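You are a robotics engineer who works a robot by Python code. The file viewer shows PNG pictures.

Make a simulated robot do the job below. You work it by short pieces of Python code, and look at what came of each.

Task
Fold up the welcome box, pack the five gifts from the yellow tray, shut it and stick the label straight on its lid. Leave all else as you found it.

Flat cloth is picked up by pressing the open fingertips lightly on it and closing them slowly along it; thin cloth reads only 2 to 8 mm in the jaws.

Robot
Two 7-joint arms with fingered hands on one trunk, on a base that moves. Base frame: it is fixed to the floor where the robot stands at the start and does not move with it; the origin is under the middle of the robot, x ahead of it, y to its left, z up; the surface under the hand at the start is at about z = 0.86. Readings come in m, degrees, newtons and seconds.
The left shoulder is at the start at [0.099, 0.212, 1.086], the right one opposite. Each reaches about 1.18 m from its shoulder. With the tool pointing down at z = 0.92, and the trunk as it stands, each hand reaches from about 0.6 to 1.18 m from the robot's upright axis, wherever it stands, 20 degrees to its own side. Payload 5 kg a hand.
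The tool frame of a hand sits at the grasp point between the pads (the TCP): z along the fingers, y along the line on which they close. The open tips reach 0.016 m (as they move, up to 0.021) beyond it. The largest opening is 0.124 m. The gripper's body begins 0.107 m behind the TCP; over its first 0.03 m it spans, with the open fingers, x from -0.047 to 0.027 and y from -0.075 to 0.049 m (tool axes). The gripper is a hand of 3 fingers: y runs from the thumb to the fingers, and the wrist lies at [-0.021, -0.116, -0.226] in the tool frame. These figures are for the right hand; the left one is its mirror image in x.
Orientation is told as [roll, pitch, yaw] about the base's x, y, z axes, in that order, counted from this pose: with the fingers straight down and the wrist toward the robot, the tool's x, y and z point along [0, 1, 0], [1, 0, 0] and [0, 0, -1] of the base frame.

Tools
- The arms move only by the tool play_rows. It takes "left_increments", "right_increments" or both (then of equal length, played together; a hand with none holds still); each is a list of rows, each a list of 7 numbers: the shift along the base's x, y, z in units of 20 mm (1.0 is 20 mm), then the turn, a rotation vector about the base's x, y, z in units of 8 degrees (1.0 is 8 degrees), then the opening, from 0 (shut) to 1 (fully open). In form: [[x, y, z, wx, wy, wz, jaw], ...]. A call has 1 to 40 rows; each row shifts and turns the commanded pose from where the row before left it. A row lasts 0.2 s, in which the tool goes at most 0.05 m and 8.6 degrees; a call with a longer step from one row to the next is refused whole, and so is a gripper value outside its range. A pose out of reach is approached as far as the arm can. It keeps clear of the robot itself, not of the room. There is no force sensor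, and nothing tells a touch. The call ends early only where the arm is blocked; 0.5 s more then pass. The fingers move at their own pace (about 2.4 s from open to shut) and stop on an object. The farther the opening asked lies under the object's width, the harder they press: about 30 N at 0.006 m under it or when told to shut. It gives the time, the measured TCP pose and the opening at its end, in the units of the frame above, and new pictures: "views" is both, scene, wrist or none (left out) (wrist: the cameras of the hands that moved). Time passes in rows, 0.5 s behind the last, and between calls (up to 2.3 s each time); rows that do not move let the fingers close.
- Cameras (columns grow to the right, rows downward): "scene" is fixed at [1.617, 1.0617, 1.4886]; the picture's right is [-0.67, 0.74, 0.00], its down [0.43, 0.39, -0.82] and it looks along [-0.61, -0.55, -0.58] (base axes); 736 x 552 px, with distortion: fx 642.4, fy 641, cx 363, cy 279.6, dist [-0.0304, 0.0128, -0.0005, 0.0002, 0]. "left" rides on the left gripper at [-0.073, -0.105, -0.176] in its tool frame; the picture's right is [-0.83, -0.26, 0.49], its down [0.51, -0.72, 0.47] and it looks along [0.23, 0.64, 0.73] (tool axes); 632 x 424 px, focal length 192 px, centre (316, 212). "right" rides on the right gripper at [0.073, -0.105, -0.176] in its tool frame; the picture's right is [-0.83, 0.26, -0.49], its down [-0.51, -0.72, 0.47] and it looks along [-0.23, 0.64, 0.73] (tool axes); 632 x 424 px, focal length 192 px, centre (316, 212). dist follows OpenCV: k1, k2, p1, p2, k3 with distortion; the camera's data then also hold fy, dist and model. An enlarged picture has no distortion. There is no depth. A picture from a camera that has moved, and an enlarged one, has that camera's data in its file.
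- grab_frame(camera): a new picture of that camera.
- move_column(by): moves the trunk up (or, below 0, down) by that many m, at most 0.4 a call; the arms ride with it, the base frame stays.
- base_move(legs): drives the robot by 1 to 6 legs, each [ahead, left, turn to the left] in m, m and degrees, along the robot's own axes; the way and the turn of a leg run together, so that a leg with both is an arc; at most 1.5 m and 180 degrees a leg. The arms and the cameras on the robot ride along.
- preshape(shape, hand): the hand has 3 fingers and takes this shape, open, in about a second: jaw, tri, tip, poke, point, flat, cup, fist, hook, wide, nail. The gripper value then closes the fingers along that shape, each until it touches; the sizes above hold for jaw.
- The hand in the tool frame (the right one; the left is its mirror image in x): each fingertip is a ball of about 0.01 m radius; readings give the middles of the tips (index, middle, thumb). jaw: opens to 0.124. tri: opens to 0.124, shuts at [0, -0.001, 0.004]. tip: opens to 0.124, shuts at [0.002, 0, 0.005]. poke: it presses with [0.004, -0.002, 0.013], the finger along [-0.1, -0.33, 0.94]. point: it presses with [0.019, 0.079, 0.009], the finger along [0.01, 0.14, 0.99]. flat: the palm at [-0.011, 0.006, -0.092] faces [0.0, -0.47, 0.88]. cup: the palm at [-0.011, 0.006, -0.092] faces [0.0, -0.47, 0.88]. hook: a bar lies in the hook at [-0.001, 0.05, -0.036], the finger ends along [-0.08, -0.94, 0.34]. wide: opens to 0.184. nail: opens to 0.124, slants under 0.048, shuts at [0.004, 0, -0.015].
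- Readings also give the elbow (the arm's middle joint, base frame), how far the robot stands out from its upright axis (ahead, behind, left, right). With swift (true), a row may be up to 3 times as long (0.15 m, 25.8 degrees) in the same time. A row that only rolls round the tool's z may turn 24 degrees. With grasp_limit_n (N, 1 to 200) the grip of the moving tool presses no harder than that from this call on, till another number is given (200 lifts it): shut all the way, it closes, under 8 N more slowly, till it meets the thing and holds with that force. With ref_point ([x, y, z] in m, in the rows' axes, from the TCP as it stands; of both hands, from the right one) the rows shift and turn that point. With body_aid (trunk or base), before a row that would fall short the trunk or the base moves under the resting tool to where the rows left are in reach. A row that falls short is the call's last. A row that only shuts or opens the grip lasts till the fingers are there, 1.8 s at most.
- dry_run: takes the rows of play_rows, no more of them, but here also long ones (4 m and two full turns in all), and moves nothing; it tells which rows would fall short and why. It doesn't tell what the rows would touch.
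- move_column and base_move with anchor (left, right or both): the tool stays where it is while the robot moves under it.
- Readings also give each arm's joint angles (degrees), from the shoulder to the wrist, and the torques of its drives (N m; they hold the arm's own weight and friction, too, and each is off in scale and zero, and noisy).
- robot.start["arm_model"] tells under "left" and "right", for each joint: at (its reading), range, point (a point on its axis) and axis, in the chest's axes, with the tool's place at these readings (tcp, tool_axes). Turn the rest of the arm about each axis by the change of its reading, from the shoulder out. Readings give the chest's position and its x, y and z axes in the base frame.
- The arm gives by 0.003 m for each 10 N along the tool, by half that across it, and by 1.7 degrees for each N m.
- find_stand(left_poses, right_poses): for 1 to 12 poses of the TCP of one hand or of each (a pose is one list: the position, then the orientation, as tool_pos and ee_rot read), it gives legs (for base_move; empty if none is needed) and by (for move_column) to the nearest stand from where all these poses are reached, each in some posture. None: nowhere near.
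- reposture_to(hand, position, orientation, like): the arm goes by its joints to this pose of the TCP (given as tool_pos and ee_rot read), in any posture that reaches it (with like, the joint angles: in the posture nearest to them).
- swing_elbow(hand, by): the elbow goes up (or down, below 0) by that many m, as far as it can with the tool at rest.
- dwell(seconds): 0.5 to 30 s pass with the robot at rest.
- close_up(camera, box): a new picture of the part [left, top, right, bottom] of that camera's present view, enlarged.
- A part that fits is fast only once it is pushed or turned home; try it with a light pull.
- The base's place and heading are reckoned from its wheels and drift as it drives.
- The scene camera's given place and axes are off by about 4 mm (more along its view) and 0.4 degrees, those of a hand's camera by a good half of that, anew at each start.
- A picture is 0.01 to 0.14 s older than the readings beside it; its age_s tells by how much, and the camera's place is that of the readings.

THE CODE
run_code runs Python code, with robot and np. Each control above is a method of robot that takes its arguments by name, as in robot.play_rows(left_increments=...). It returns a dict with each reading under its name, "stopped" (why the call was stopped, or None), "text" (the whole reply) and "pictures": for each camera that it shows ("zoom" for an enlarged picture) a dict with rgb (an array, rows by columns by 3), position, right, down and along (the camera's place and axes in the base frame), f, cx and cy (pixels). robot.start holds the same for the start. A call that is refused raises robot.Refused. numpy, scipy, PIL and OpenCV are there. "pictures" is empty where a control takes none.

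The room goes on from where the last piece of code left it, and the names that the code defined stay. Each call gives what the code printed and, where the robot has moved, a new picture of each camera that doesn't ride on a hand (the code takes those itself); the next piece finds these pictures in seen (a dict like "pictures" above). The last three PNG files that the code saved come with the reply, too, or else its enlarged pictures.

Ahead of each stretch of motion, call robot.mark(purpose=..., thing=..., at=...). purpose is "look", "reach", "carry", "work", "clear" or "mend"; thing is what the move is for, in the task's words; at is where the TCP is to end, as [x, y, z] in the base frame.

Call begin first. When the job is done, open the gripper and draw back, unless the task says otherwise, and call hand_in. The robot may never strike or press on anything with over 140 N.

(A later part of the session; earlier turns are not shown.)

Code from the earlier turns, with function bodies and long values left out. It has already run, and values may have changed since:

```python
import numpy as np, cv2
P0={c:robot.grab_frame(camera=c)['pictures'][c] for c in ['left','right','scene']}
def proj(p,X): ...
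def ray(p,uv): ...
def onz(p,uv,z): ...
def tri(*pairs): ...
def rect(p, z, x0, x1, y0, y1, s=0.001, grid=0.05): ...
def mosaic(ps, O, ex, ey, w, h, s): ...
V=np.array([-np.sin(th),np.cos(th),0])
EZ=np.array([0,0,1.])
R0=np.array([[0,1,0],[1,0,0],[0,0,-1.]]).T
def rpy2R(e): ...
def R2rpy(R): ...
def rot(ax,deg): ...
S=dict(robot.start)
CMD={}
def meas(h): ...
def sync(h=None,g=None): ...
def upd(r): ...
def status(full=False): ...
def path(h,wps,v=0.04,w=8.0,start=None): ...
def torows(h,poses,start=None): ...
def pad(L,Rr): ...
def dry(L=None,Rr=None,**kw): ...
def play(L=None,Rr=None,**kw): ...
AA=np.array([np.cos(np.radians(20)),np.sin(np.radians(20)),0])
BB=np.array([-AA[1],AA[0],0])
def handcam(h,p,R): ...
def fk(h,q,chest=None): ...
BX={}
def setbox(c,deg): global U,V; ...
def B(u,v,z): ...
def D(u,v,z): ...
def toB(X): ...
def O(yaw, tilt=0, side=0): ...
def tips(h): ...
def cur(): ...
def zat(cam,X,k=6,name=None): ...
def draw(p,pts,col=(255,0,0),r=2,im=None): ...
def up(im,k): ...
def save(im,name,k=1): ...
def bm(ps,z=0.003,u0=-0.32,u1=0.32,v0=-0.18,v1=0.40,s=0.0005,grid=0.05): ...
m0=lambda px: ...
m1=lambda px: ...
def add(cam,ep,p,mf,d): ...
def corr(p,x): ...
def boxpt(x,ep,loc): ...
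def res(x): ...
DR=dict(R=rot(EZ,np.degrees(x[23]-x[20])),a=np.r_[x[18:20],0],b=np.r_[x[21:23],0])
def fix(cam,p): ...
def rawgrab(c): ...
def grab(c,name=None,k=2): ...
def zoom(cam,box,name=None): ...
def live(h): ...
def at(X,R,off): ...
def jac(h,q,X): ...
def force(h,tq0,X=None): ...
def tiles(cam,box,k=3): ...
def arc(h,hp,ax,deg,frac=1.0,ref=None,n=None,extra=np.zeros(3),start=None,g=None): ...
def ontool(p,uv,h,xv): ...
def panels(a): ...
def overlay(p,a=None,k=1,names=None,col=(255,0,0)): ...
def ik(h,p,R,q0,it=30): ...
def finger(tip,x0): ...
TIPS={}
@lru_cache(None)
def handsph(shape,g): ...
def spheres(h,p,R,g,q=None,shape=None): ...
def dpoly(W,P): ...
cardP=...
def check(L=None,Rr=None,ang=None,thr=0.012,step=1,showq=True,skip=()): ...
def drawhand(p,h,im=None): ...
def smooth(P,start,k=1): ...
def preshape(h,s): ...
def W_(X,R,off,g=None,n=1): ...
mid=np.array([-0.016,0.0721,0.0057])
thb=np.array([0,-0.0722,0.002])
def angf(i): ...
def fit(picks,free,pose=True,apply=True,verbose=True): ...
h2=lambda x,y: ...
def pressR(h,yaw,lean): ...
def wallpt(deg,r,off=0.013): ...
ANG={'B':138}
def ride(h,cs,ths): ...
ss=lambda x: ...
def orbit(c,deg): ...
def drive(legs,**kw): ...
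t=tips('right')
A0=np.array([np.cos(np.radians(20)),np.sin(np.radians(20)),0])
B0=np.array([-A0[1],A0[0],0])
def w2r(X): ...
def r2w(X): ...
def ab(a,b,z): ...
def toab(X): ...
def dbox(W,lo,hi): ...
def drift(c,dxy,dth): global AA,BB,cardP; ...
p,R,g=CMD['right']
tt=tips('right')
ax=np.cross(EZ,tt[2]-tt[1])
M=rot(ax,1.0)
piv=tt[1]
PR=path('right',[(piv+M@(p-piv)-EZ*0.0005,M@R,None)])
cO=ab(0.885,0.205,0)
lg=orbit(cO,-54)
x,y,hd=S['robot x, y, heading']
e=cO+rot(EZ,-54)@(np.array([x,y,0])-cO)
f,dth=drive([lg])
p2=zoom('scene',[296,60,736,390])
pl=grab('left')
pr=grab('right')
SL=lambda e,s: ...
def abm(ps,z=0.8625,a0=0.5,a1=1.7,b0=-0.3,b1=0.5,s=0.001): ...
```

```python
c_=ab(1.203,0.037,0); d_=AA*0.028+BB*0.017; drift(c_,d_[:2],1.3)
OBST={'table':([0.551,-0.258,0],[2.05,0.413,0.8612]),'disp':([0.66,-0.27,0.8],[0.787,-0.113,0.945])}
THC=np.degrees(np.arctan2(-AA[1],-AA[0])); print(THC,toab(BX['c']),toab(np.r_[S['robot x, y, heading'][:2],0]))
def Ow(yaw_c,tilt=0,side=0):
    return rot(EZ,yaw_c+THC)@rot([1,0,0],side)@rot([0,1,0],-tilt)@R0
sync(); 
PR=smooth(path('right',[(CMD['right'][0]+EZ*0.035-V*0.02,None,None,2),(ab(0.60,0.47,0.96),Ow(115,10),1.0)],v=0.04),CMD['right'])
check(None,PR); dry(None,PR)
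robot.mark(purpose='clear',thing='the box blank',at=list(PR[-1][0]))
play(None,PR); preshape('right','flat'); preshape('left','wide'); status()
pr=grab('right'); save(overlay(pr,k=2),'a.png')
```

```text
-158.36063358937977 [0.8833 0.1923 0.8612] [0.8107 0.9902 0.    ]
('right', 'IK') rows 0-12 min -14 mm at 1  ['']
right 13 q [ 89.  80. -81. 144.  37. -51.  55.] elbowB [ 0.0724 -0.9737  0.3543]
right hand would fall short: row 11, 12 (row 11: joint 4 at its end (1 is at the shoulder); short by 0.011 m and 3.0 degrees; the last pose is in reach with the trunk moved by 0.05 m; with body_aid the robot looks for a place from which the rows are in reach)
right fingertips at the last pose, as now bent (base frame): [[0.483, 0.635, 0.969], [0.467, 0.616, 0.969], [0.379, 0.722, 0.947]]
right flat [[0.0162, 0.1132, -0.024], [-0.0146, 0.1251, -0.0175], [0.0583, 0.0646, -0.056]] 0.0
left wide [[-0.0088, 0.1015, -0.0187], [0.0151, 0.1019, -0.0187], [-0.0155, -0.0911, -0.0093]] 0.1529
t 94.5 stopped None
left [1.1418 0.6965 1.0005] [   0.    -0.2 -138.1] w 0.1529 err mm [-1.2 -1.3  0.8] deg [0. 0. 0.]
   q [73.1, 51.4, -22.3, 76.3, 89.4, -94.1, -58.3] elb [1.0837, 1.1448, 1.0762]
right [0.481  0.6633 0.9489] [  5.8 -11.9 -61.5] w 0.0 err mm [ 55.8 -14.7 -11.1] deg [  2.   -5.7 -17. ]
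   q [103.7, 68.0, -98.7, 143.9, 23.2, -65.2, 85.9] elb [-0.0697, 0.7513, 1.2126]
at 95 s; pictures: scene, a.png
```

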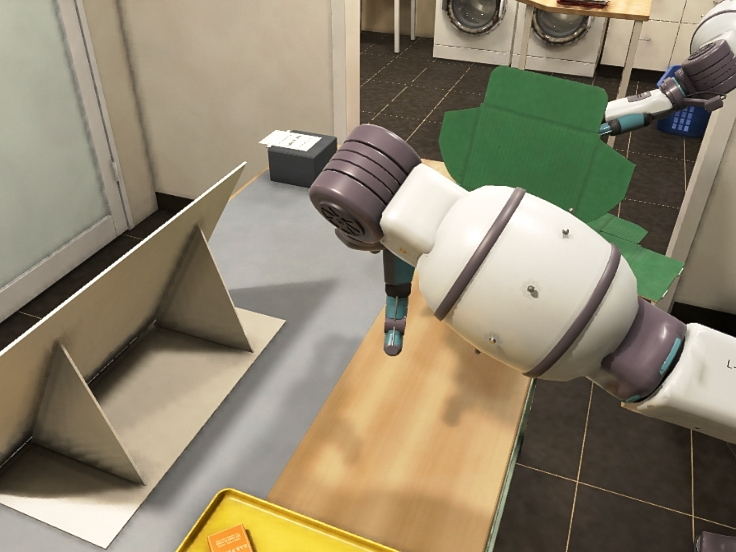

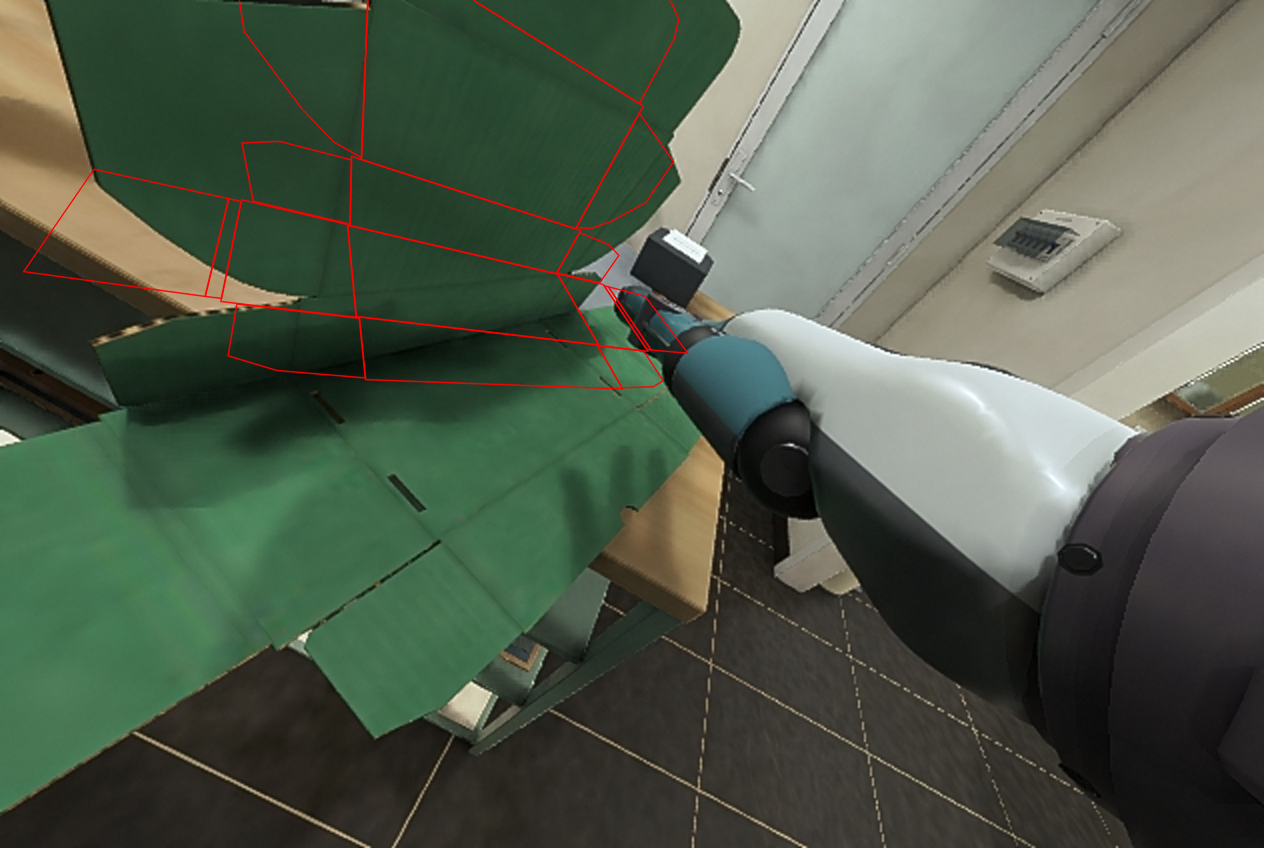

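```python
sync()
cOld,thOld=BX['c'].copy(),BX['th']
setbox(ab(0.8,0.33,0.8612),-90)
fit([(pr,SL(-1,1),0,h2(327,407)),(pr,SL(-1,-1),0,h2(407,493)),(pr,SL(1,-1),0,h2(610,385)),(pr,'eFn',2,h2(376,738)),(pr,'B',3,h2(295,299)),(pr,'dn',3,h2(95,177))],['B'])
print(BX,toab(BX['c']))
pl=grab('left'); save(overlay(pl,k=2),'a.png'); save(overlay(pr,k=2),'b.png')
p2=zoom('scene',[400,40,736,320]); save(overlay(p2,k=2),'c.png')
for P in PR[:7]:
    print(toab(P[0]+P[1]@thb),toab(P[0]+P[1]@mid))
```

```text
dxy,dth [-20.9 -14.1   4.7] {'B': 104.8} res mm [ 0.2  1.1 -0.6  0.6 -0.9  2.   0.4 -2.3  1.4 -1.  -1.6  1.1]
{'c': array([0.6418, 0.6075, 0.8612]), 'th': np.float64(-85.32482466979445)} [0.7754 0.3246 0.8612]
[0.8823 0.3564 0.8899] [0.7551 0.2863 0.8916]
[0.872 0.365 0.904] [0.7448 0.2948 0.9058]
[0.8499 0.3836 0.9092] [0.7324 0.2986 0.9159]
[0.8239 0.4032 0.9112] [0.7179 0.3045 0.9224]
[0.797  0.4219 0.9136] [0.7043 0.3111 0.9287]
[0.7695 0.4396 0.9163] [0.6916 0.3185 0.9347]
[0.7415 0.4564 0.9193] [0.6797 0.3267 0.9404]
at 95 s; pictures: a.png, b.png, c.png
```

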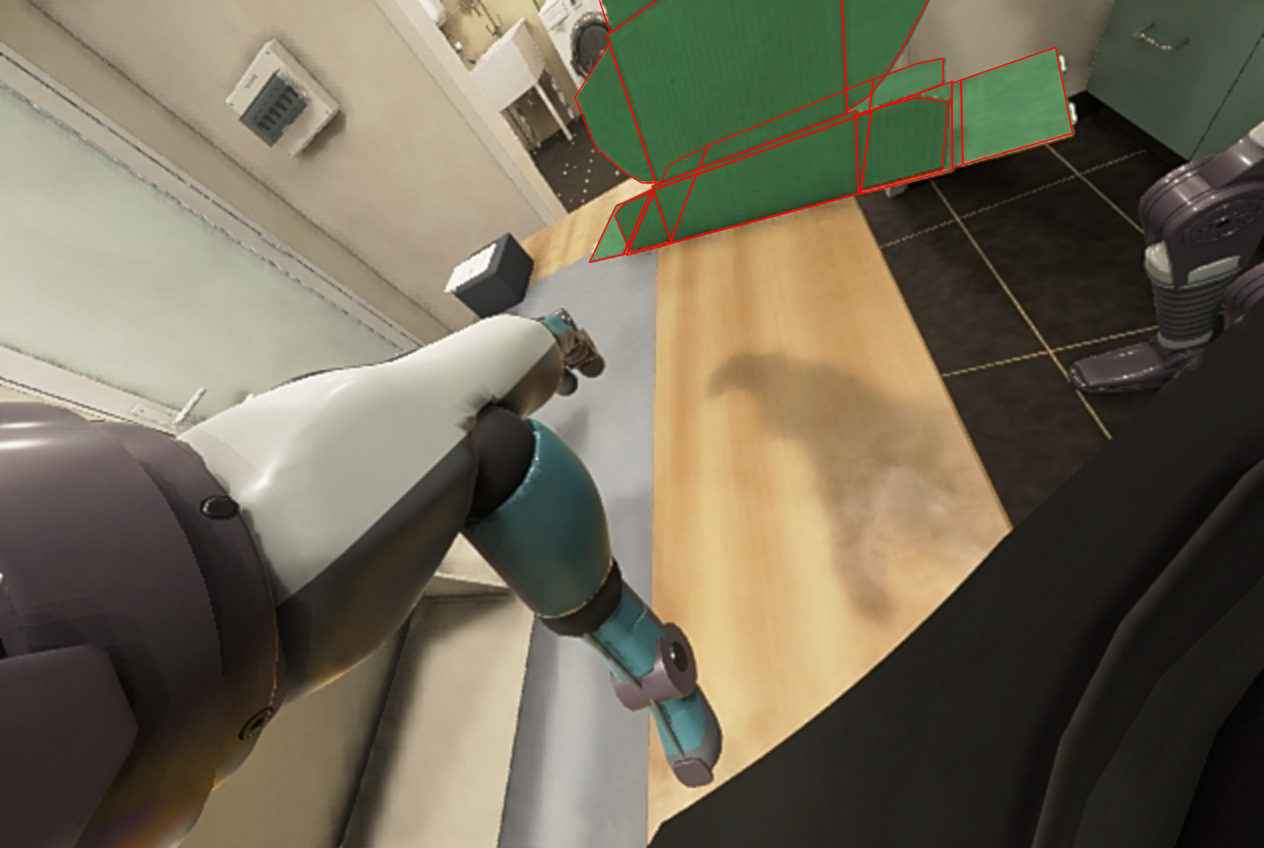

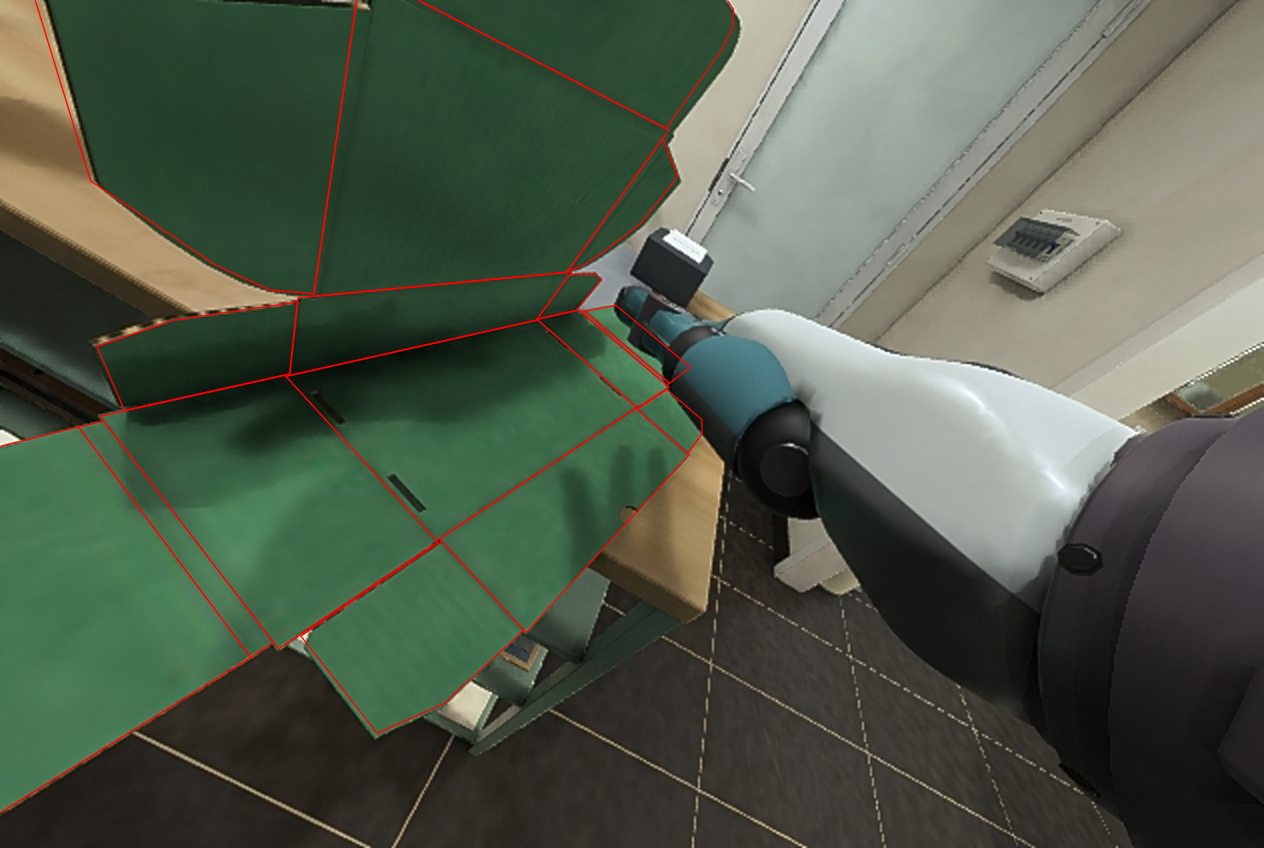

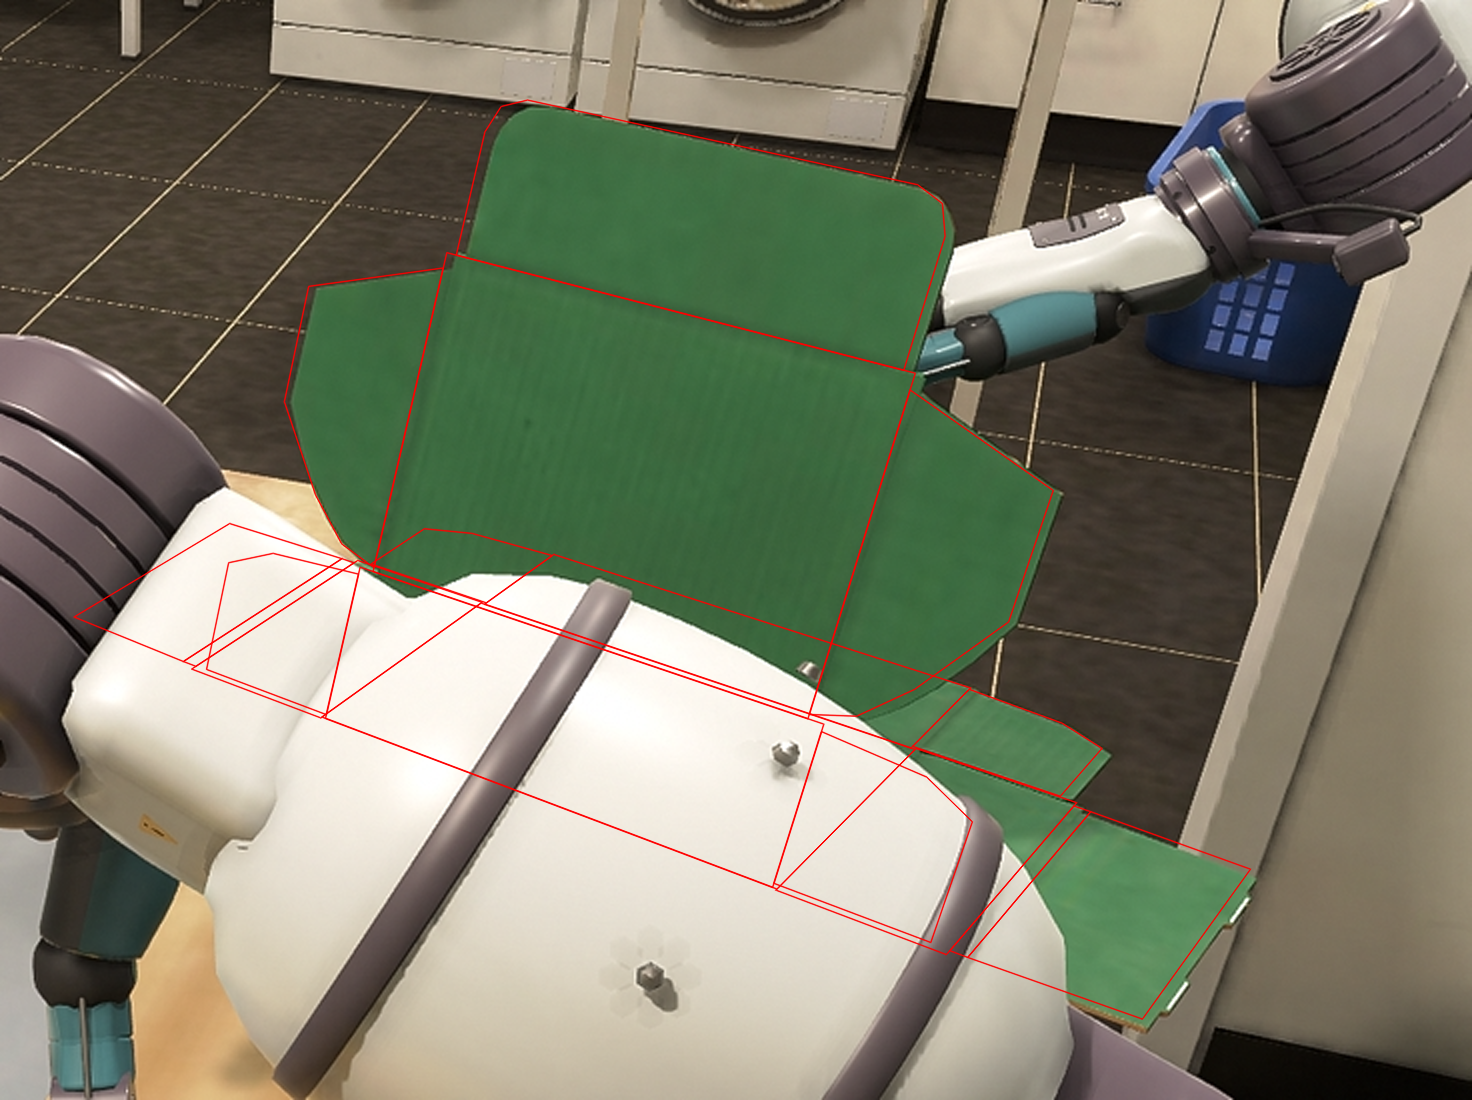

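```python
def go(L=None,Rr=None,**kw):
    r=dry(L,Rr)
    if 'every row is in reach' not in r['text']: raise RuntimeError('not in reach')
    r=play(L,Rr,**kw)
    for h,P in(('left',L),('right',Rr)):
        if P and np.linalg.norm(meas(h)[0]-CMD[h][0])>0.012: print('!!! far from aim',h,r['text'])
    return r
_dry=dry
def dry(L=None,Rr=None,**kw):
    L,Rr=pad(L,Rr); a={}
    def thin(P):
        if len(P)<=40: return P
        return [P[i] for i in np.unique(np.round(np.linspace(0,len(P)-1,40)).astype(int))]
    if L: a['left_increments']=torows('left',thin(L))
    if Rr: a['right_increments']=torows('right',thin(Rr))
    r=robot.dry_run(**a,**kw); print('\n'.join(l for l in r['text'].split('\n') if 'fingertips at' not in l)); return r
robot.mark(purpose='mend',thing='the box blank (turn it back and away from the edge)',at=list(B(0.035,-0.03,0.0)))
preshape('right','wide'); print(S['left_fingertips'],S['left_width']); sync()
TIPS['wide']=[[0.0088,0.1015,-0.0187],[-0.0151,0.1019,-0.0187],[0,-0.1,-0.015]]; handsph.cache_clear()
wc=np.array([-0.002,0,-0.017])
Rr=O(45,0,0)
PR=smooth(path('right',[W_(B(0.02,-0.035,0.045),Rr,wc,1.0,6)],v=0.03),CMD['right'])
check(None,PR); dry(None,PR)
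```

```text
right wide [[0.009, 0.1026, -0.02], [-0.0157, 0.1041, -0.0183], [0.0157, -0.089, -0.0086]] 0.1534
[[-0.0088, 0.1008, -0.0191], [0.0151, 0.1019, -0.0187], [0.0001, -0.1031, -0.0194]] 0.1836
('right', 'B') rows 5-5 min -1 mm at 5 idx2 ['idx2']
('right', 'L') rows 5-5 min -4 mm at 5 idx1 ['idx1']
right 6 q [107.  47. -99. 118.  47. -55.  55.] elbowB [-0.0981 -0.5617  0.3426]
every row is in reach
at 96 s; pictures: scene
```

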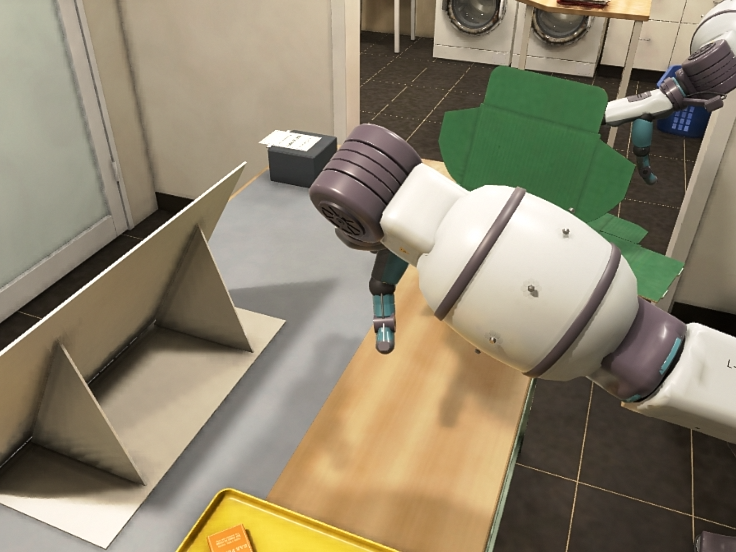

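```python
TIPS['wide']=[[0.0088,0.1015,-0.0187],[-0.0151,0.1019,-0.0187],[0,-0.103,-0.0194]]; handsph.cache_clear()
wc=np.array([-0.002,0,-0.019])
Rr=O(36,0,0)
PR1=smooth(path('right',[W_(B(0.055,-0.04,0.05),Rr,wc,1.0,6)],v=0.03),CMD['right'])
PR1+=path('right',[W_(B(0.055,-0.04,0.022),Rr,wc,1.0,2),W_(B(0.055,-0.04,0.009),Rr,wc,1.0,2)],start=PR1[-1])
check(None,PR1)
sv=CMD['right']; CMD['right']=PR1[-1]
cT=ab(0.80,0.298,0.8612); n=16; s=np.linspace(0,1,n+1)[1:]
cs=[BX['c']+(cT-BX['c'])*ss(x*2.5) for x in s]; ths=[BX['th']+(THC-BX['th'])*(0.5*ss(x)+0.5*x) for x in s]
PR2=ride('right',cs,ths); CMD['right']=sv
print([round(toab(P[0]+P[1]@np.array([0,-.103,-.019]))[1],3) for P in PR2])
check(None,PR1+PR2,skip=list(panels({}))); dry(None,PR1+PR2)
Lw=spheres('left',*CMD['left'],S['left_joint angles'])
print('box to left arm',min((dpoly(Lw[1],c+P@rot(EZ,t_).T)-Lw[2]).min() for c,t_ in zip(cs,ths) for P in panels(ANG).values()))
```

```text
('right', 'df') rows 5-5 min 10 mm at 5 idx1 ['idx1']
('right', 'table') rows 7-9 min -2 mm at 9 idx3 ['idx3']
('right', 'base') rows 7-9 min 0 mm at 9 idx3 ['idx3']
('right', 'F') rows 7-9 min -4 mm at 9 th2 ['th2']
('right', 'Sf') rows 7-9 min -5 mm at 9 idx3 ['idx3']
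right 10 q [104.  46. -99. 113.  42. -56.  64.] elbowB [-0.0944 -0.5482  0.3234]
[np.float64(0.384), np.float64(0.384), np.float64(0.384), np.float64(0.384), np.float64(0.384), np.float64(0.387), np.float64(0.391), np.float64(0.395), np.float64(0.398), np.float64(0.4), np.float64(0.401), np.float64(0.401), np.float64(0.401), np.float64(0.4), np.float64(0.398), np.float64(0.397)]
('right', 'table') rows 7-25 min -2 mm at 9 idx3 ['idx3']
right 26 q [ 100.   29.  -96.  111.   47. -110.  135.] elbowB [-0.0611 -0.4138  0.2844]
every row is in reach
box to left arm 0.1724772162939925
at 96 s; pictures: scene
```

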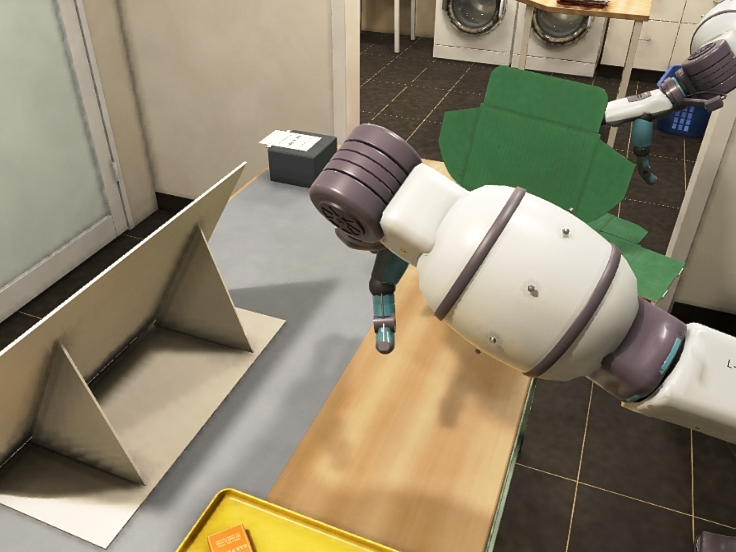

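```python
robot.mark(purpose='mend',thing='the box blank (turn its front to the robot)',at=list(PR2[-1][0]))
go(None,PR1[:8]); status(); print(toB(tips('right')))
if np.linalg.norm(meas('right')[0]-CMD['right'][0])<0.005:
    go(None,PR1[8:]+PR2[:8]); setbox(cs[7],ths[7]); status(True); print(toB(tips('right')))
pr=grab('right'); save(overlay(pr,k=2),'a.png'); pl=grab('left'); save(overlay(pl,k=2),'b.png')
```

```text
every row is in reach
t 97.9 stopped None
left [1.1417 0.6964 1.0002] [   0.    -0.1 -138.1] w 0.1836 err mm [ 0.1  0.  -0.3] deg [ 0.1 -0.1  0. ]
   q [73.1, 51.4, -22.3, 76.4, 89.3, -94.1, -58.2] elb [1.0837, 1.1448, 1.0762]
right [0.6091 0.551  0.8677] [  0.1   0.3 -49.3] w 0.1837 err mm [1.2 0.3 3.5] deg [0.3 0.1 0. ]
   q [108.0, 45.3, -102.6, 113.3, 44.1, -55.5, 64.9] elb [0.0917, 0.6513, 1.2102]
[[ 0.13    0.0295  0.0251]
 [ 0.1452  0.0092  0.0241]
 [-0.0296 -0.0982  0.0272]]
every row is in reach
t 100.4 stopped None
left [1.1415 0.6964 1.0006] [   0.    -0.1 -138.1] w 0.1836 err mm [-0.1  0.   0.1] deg [ 0.1 -0.1  0. ]
   q [72.9, 51.3, -22.3, 76.3, 89.3, -94.1, -58.3] elb [1.0837, 1.1448, 1.0762]
   tips [[-0.0088, 0.1008, -0.0191], [0.0151, 0.1019, -0.0187], [0.0001, -0.1031, -0.0194]] tq [39.63, 22.43, 18.2, 12.4, 1.55, 0.51, -0.12]
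right [0.614  0.5658 0.8542] [  0.1   0.1 -85.9] w 0.1837 err mm [ 0.5 -0.6  3. ] deg [ 0.1 -0.1 -0.1]
   q [102.2, 37.5, -98.1, 114.1, 37.1, -85.1, 100.7] elb [0.1521, 0.6397, 1.1662]
   tips [[0.009, 0.1009, -0.0191], [-0.0153, 0.1026, -0.0182], [-0.0003, -0.1033, -0.0202]] tq [22.98, 3.86, 19.46, 1.36, -0.75, -0.89, -0.04]
[[ 0.1305  0.0289  0.0119]
 [ 0.1461  0.0102  0.011 ]
 [-0.0294 -0.0985  0.0134]]
at 100 s; pictures: scene, a.png, b.png
```

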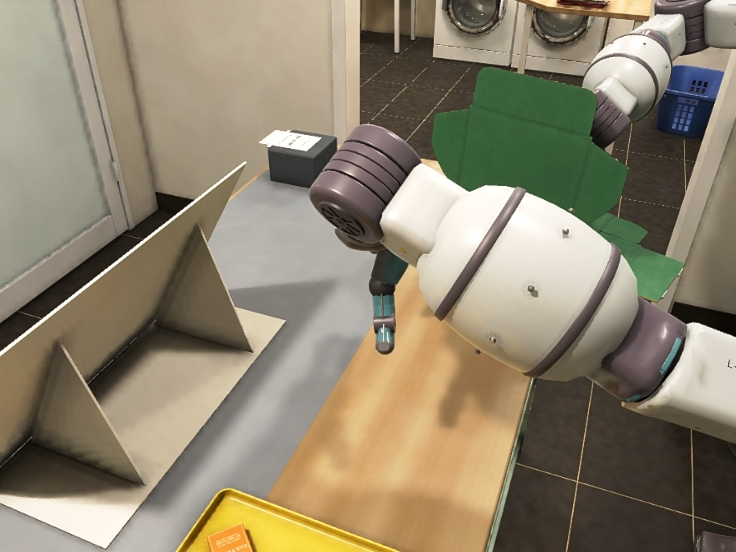

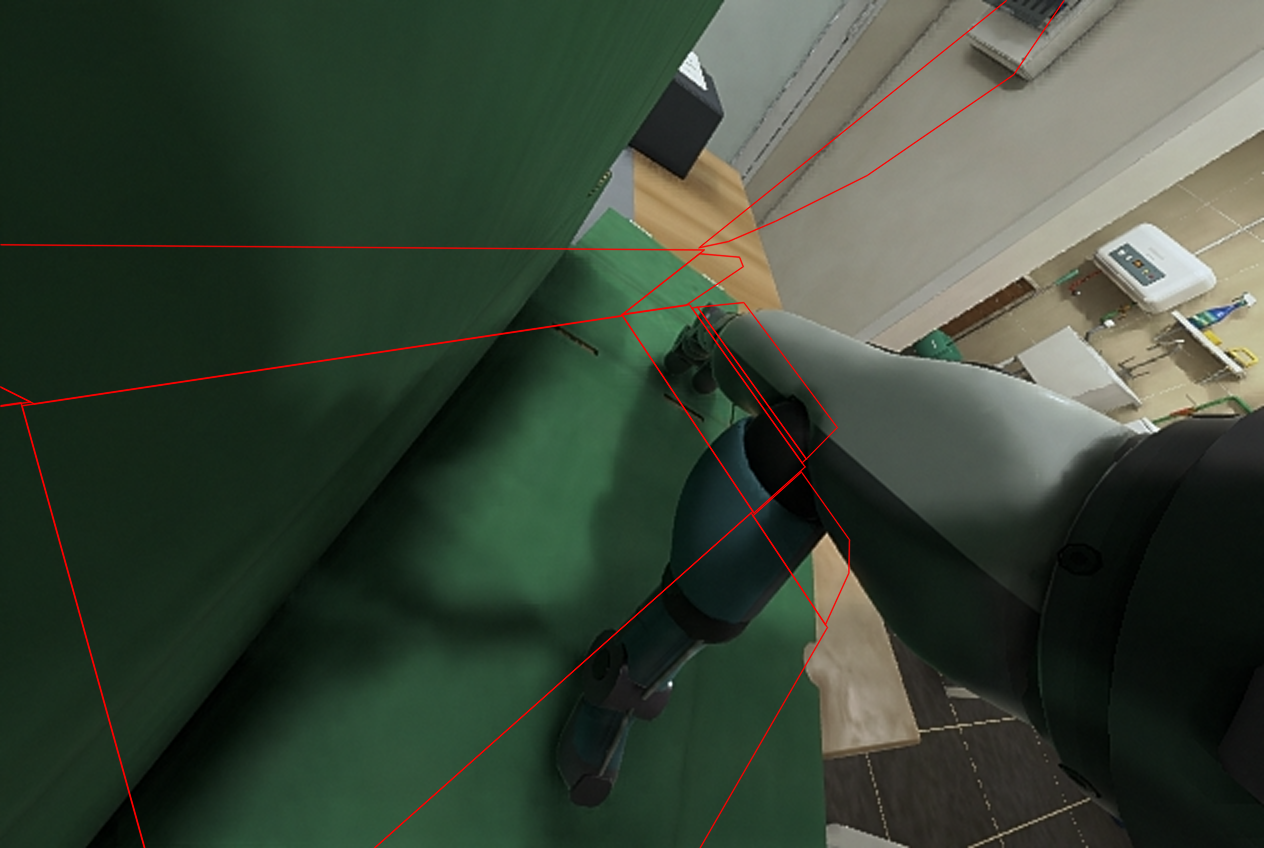

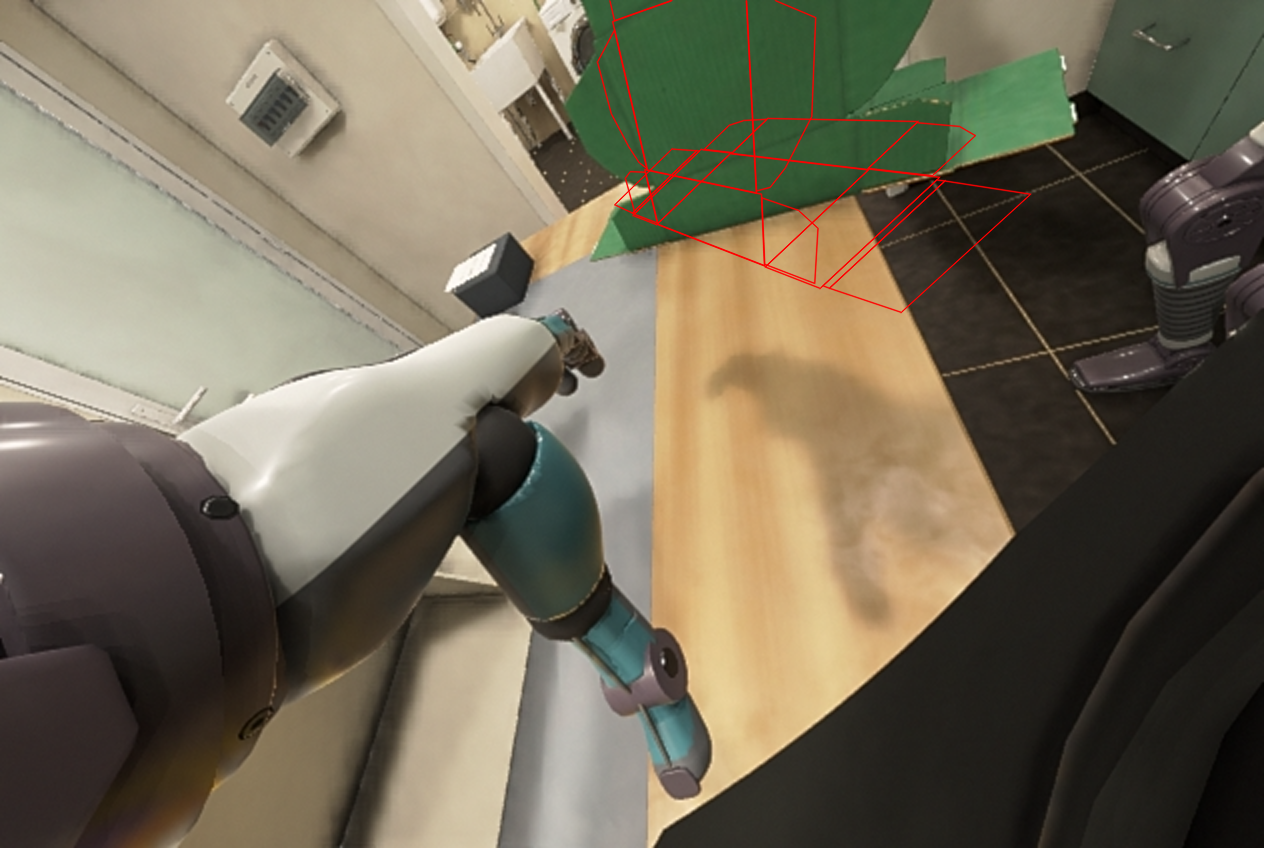

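```python
setbox([0.6418,0.6075,0.8612],-85.3)
fit([(pr,SL(1,1),0,h2(577,339)),(pr,SL(1,-1),0,h2(685,407)),(pr,'If',2,h2(610,208)),(pl,'In',1,h2(1058,49)),(pl,'In',2,h2(1073,135)),(pl,'If',2,h2(590,261)),(pl,'df',3,h2(567,108))],['B'])
print(BX,toab(BX['c']),toB(tips('right')))
TQ=np.array(S['right_joint torques'])
PR=path('right',[(CMD['right'][0]-EZ*0.0045,None,None,2)])
go(None,PR); status(True); print(toB(tips('right')),force('right',TQ))
cT=ab(0.815,0.255,0.8612); n=10; s=np.linspace(0,1,n+1)[1:]
cs=[BX['c']+(cT-BX['c'])*ss(x*1.2) for x in s]; ths=[BX['th']-38*(0.5*ss(x)+0.5*x) for x in s]
PR2=ride('right',cs,ths); check(None,PR2,skip=list(panels({}))); dry(None,PR2)
```

```text
dxy,dth [-2.3 -0.6 -0.9] {'B': 102.4} res mm [ 2.7  1.8  2.8  2.9  5.8  2.6 -1.1 -1.6 -2.5 -0.1 -0.4 -3.1 35.4 51.9]
{'c': array([0.6395, 0.6069, 0.8612]), 'th': np.float64(-86.23442746699449)} [0.7731 0.3248 0.8612] [[ 0.1402 -0.0186  0.0119]
 [ 0.142  -0.0429  0.011 ]
 [-0.0639 -0.0291  0.0134]]
every row is in reach
t 101.2 stopped None
left [1.141  0.6981 1.0014] [   0.    -0.2 -138.1] w 0.1836 err mm [-0.6  1.7  0.9] deg [0. 0. 0.]
   q [72.9, 51.3, -22.3, 76.3, 89.3, -94.0, -58.3] elb [1.0837, 1.1448, 1.0762]
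   tips [[-0.0088, 0.1008, -0.0191], [0.0151, 0.1019, -0.0187], [0.0001, -0.1031, -0.0194]] tq [38.99, 22.18, 17.75, 12.18, 1.55, 0.47, -0.13]
right [0.6168 0.5659 0.8517] [  0.1  -0.4 -86. ] w 0.184 err mm [ 3.3 -0.5  5. ] deg [-0.4 -0.1 -0.2]
   q [102.0, 37.2, -98.2, 114.0, 36.3, -85.4, 101.0] elb [0.1551, 0.6399, 1.1668]
   tips [[0.009, 0.1009, -0.0191], [-0.0165, 0.1021, -0.0189], [-0.0003, -0.1033, -0.0202]] tq [20.26, 3.8, 16.74, 1.09, -0.18, -0.47, -0.21]
[[ 0.1401 -0.016   0.0103]
 [ 0.1414 -0.0415  0.0101]
 [-0.064  -0.0261  0.01  ]] [ 0.1 -1.1  5.5]
('right', 'table') rows 0-9 min -6 mm at 4 idx3 ['idx3']
right 10 q [ 101.   23.  -95.   97.   47. -106.  129.] elbowB [-0.052  -0.3679  0.2852]
every row is in reach
at 101 s; pictures: scene
```

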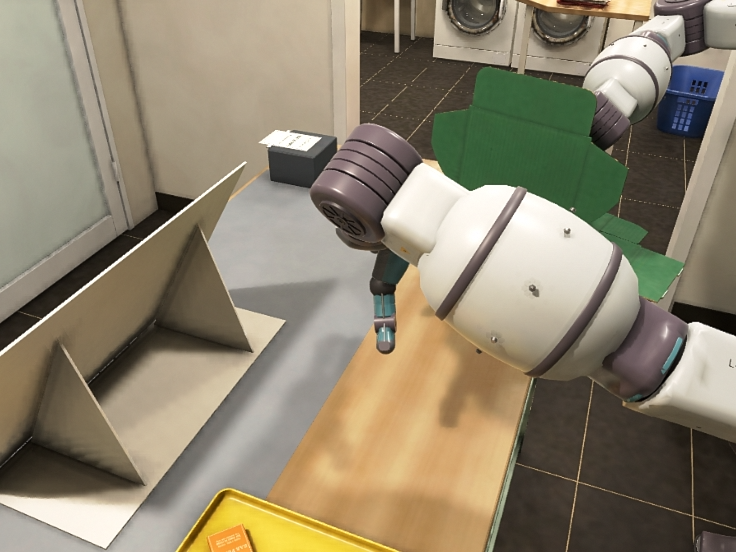

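```python
PR2=[[p-EZ*0.0015,R,g] for p,R,g in [CMD['right']]+PR2]
go(None,PR2); setbox(cs[-1],ths[-1]); status(True); print(toB(tips('right')))
pr=grab('right'); save(overlay(pr,k=2),'a.png'); pl=grab('left'); save(overlay(pl,k=2),'b.png')
```

```text
every row is in reach
t 103.8 stopped None
left [1.1409 0.6981 1.0011] [   0.    -0.1 -138.1] w 0.1836 err mm [-0.7  1.7  0.6] deg [ 0.1 -0.1  0. ]
   q [73.1, 51.4, -22.3, 76.4, 89.3, -94.1, -58.2] elb [1.0831, 1.1457, 1.0774]
   tips [[-0.0088, 0.1008, -0.0191], [0.0151, 0.1019, -0.0187], [0.0001, -0.1031, -0.0194]] tq [39.64, 23.15, 18.58, 12.39, 1.65, 0.39, -0.09]
right [0.6611 0.5394 0.8537] [   0.3   -0.5 -123.2] w 0.1837 err mm [ 2.3 -2.2  8.5] deg [-0.6  0.   0.6]
   q [99.3, 23.3, -92.0, 97.6, 44.7, -107.3, 126.7] elb [0.2679, 0.6343, 1.1336]
   tips [[0.009, 0.1009, -0.0191], [-0.0149, 0.1022, -0.0188], [0.0015, -0.1029, -0.0199]] tq [21.39, 0.71, 15.37, 1.89, 0.45, -0.7, 0.21]
[[ 0.1398 -0.0148  0.0125]
 [ 0.1415 -0.0387  0.0121]
 [-0.0639 -0.026   0.0115]]
at 104 s; pictures: scene, a.png, b.png
```

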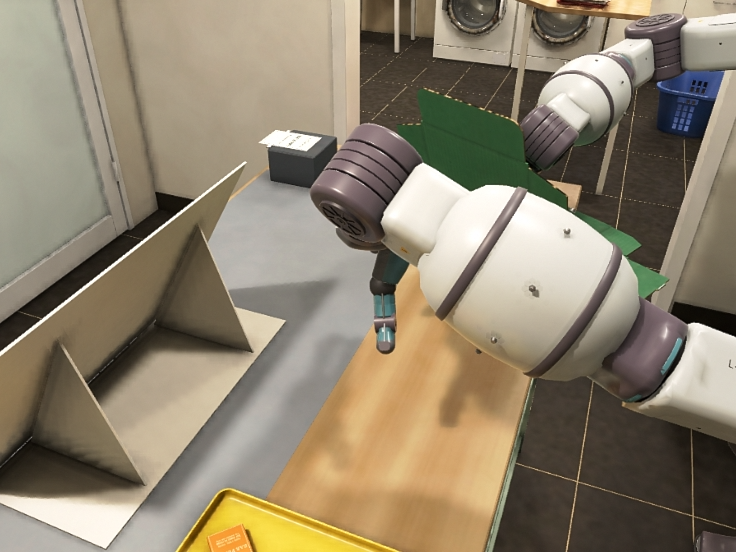

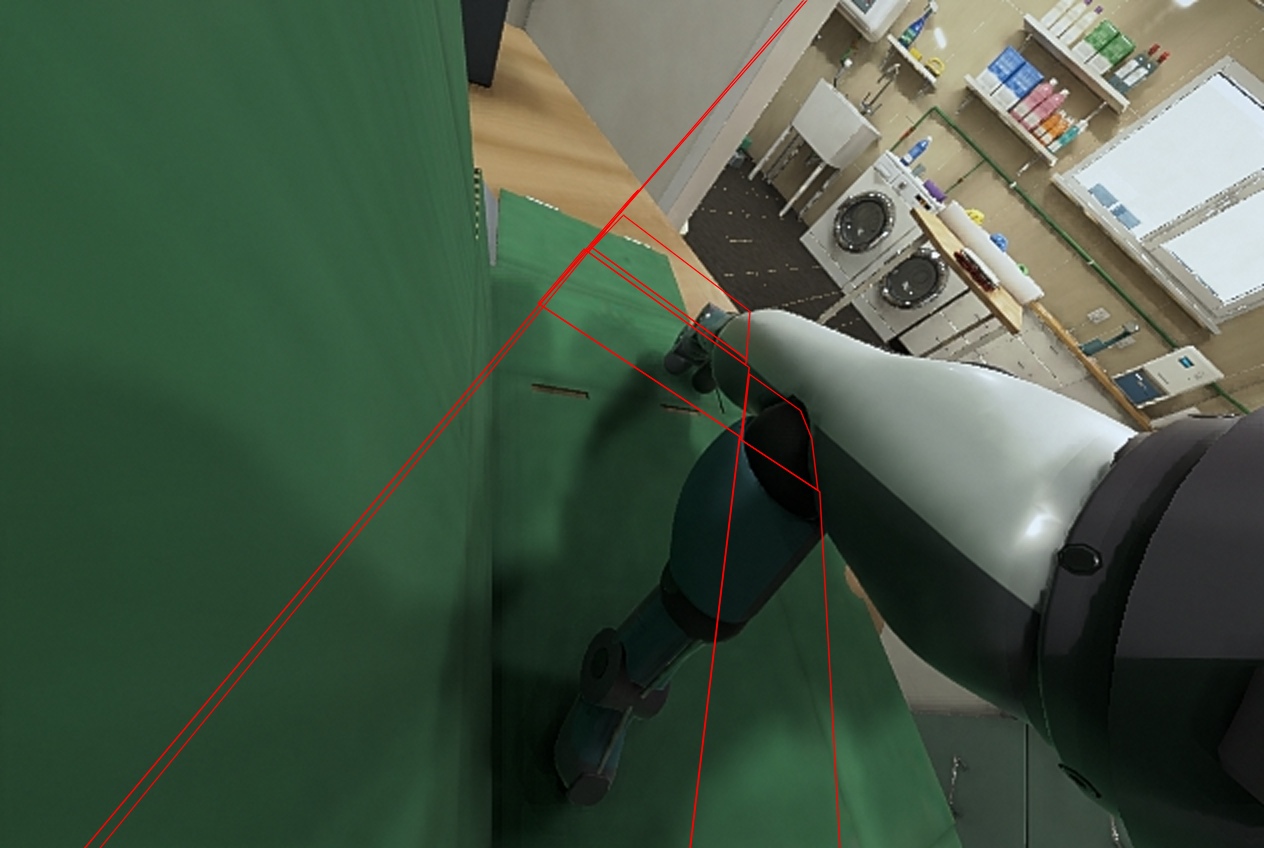

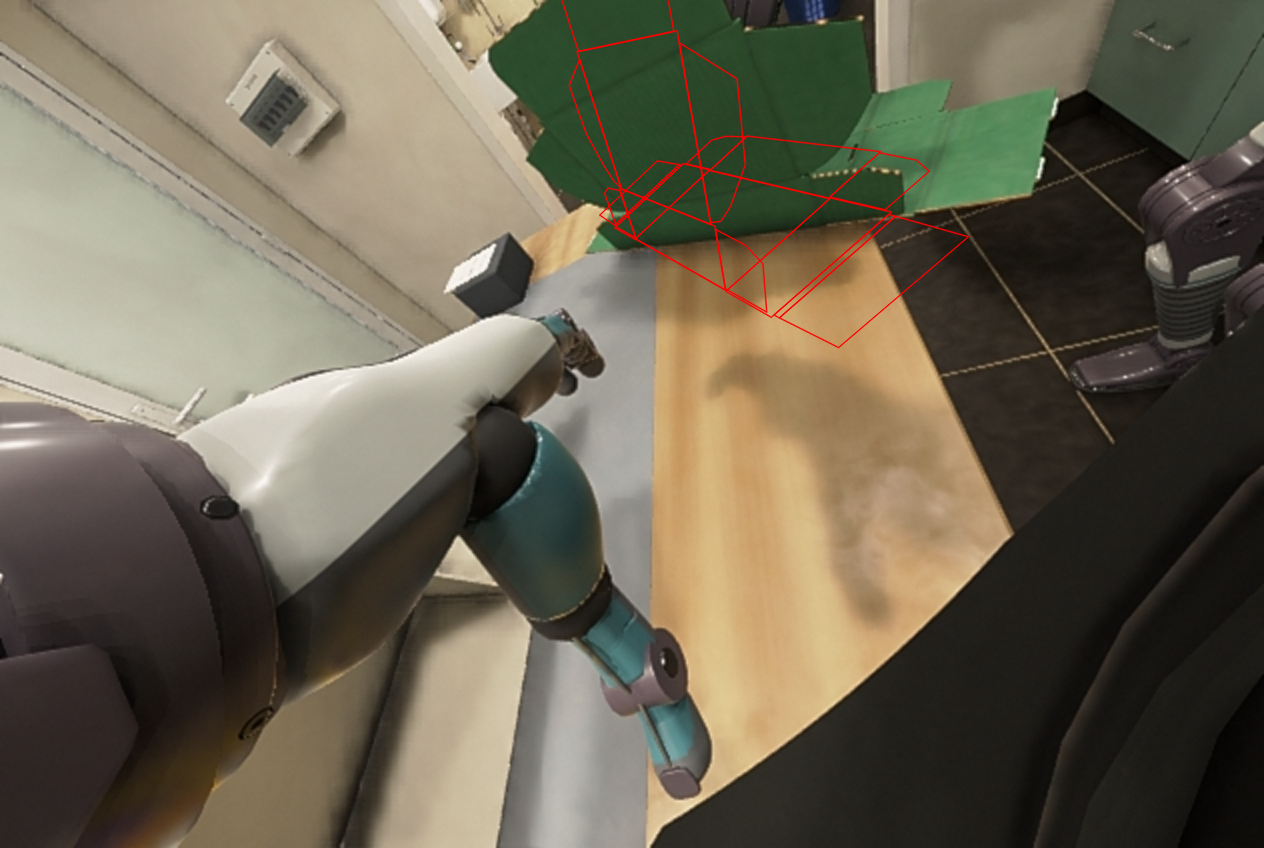

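```python
setbox(ab(0.79,0.30,0.8612),-96); ANG['B']=65
fit([(pr,SL(1,1),0,h2(560,391)),(pr,SL(1,-1),0,h2(681,408)),(pr,'If',2,h2(499,189)),(pr,'If',1,h2(668,256)),(pl,'In',1,h2(1057,88)),(pl,'In',2,h2(1031,193)),(pl,'eFn',2,h2(951,81)),(pl,'dn',4,h2(862,19)),(pl,'df',4,h2(528,160))],['B'])
print(BX,toab(BX['c']),toB(tips('right')))
save(overlay(pl,k=2),'a.png')
zat('left',ab(0.9,0.165,0.862),6,'b.png'); zat('right',tips('right')[0],4,'c.png')
```

```text
dxy,dth [1.5 5.6 1.1] {'B': 72.7} res mm [ 1.3  1.3  1.8  2.2 -0.1 -0.8 -0.1 -0.3 -1.6  0.3  0.2  1.6 -0.5  0.3  1.6 -0.6 -2.8  0.2]
{'c': array([0.666 , 0.5956, 0.8612]), 'th': np.float64(-94.93460768872168)} [0.7935 0.3046 0.8612] [[ 0.1494 -0.0399  0.0125]
 [ 0.1392 -0.0616  0.0121]
 [-0.0337  0.05    0.0115]]
at 104 s; pictures: a.png, b.png, c.png
```

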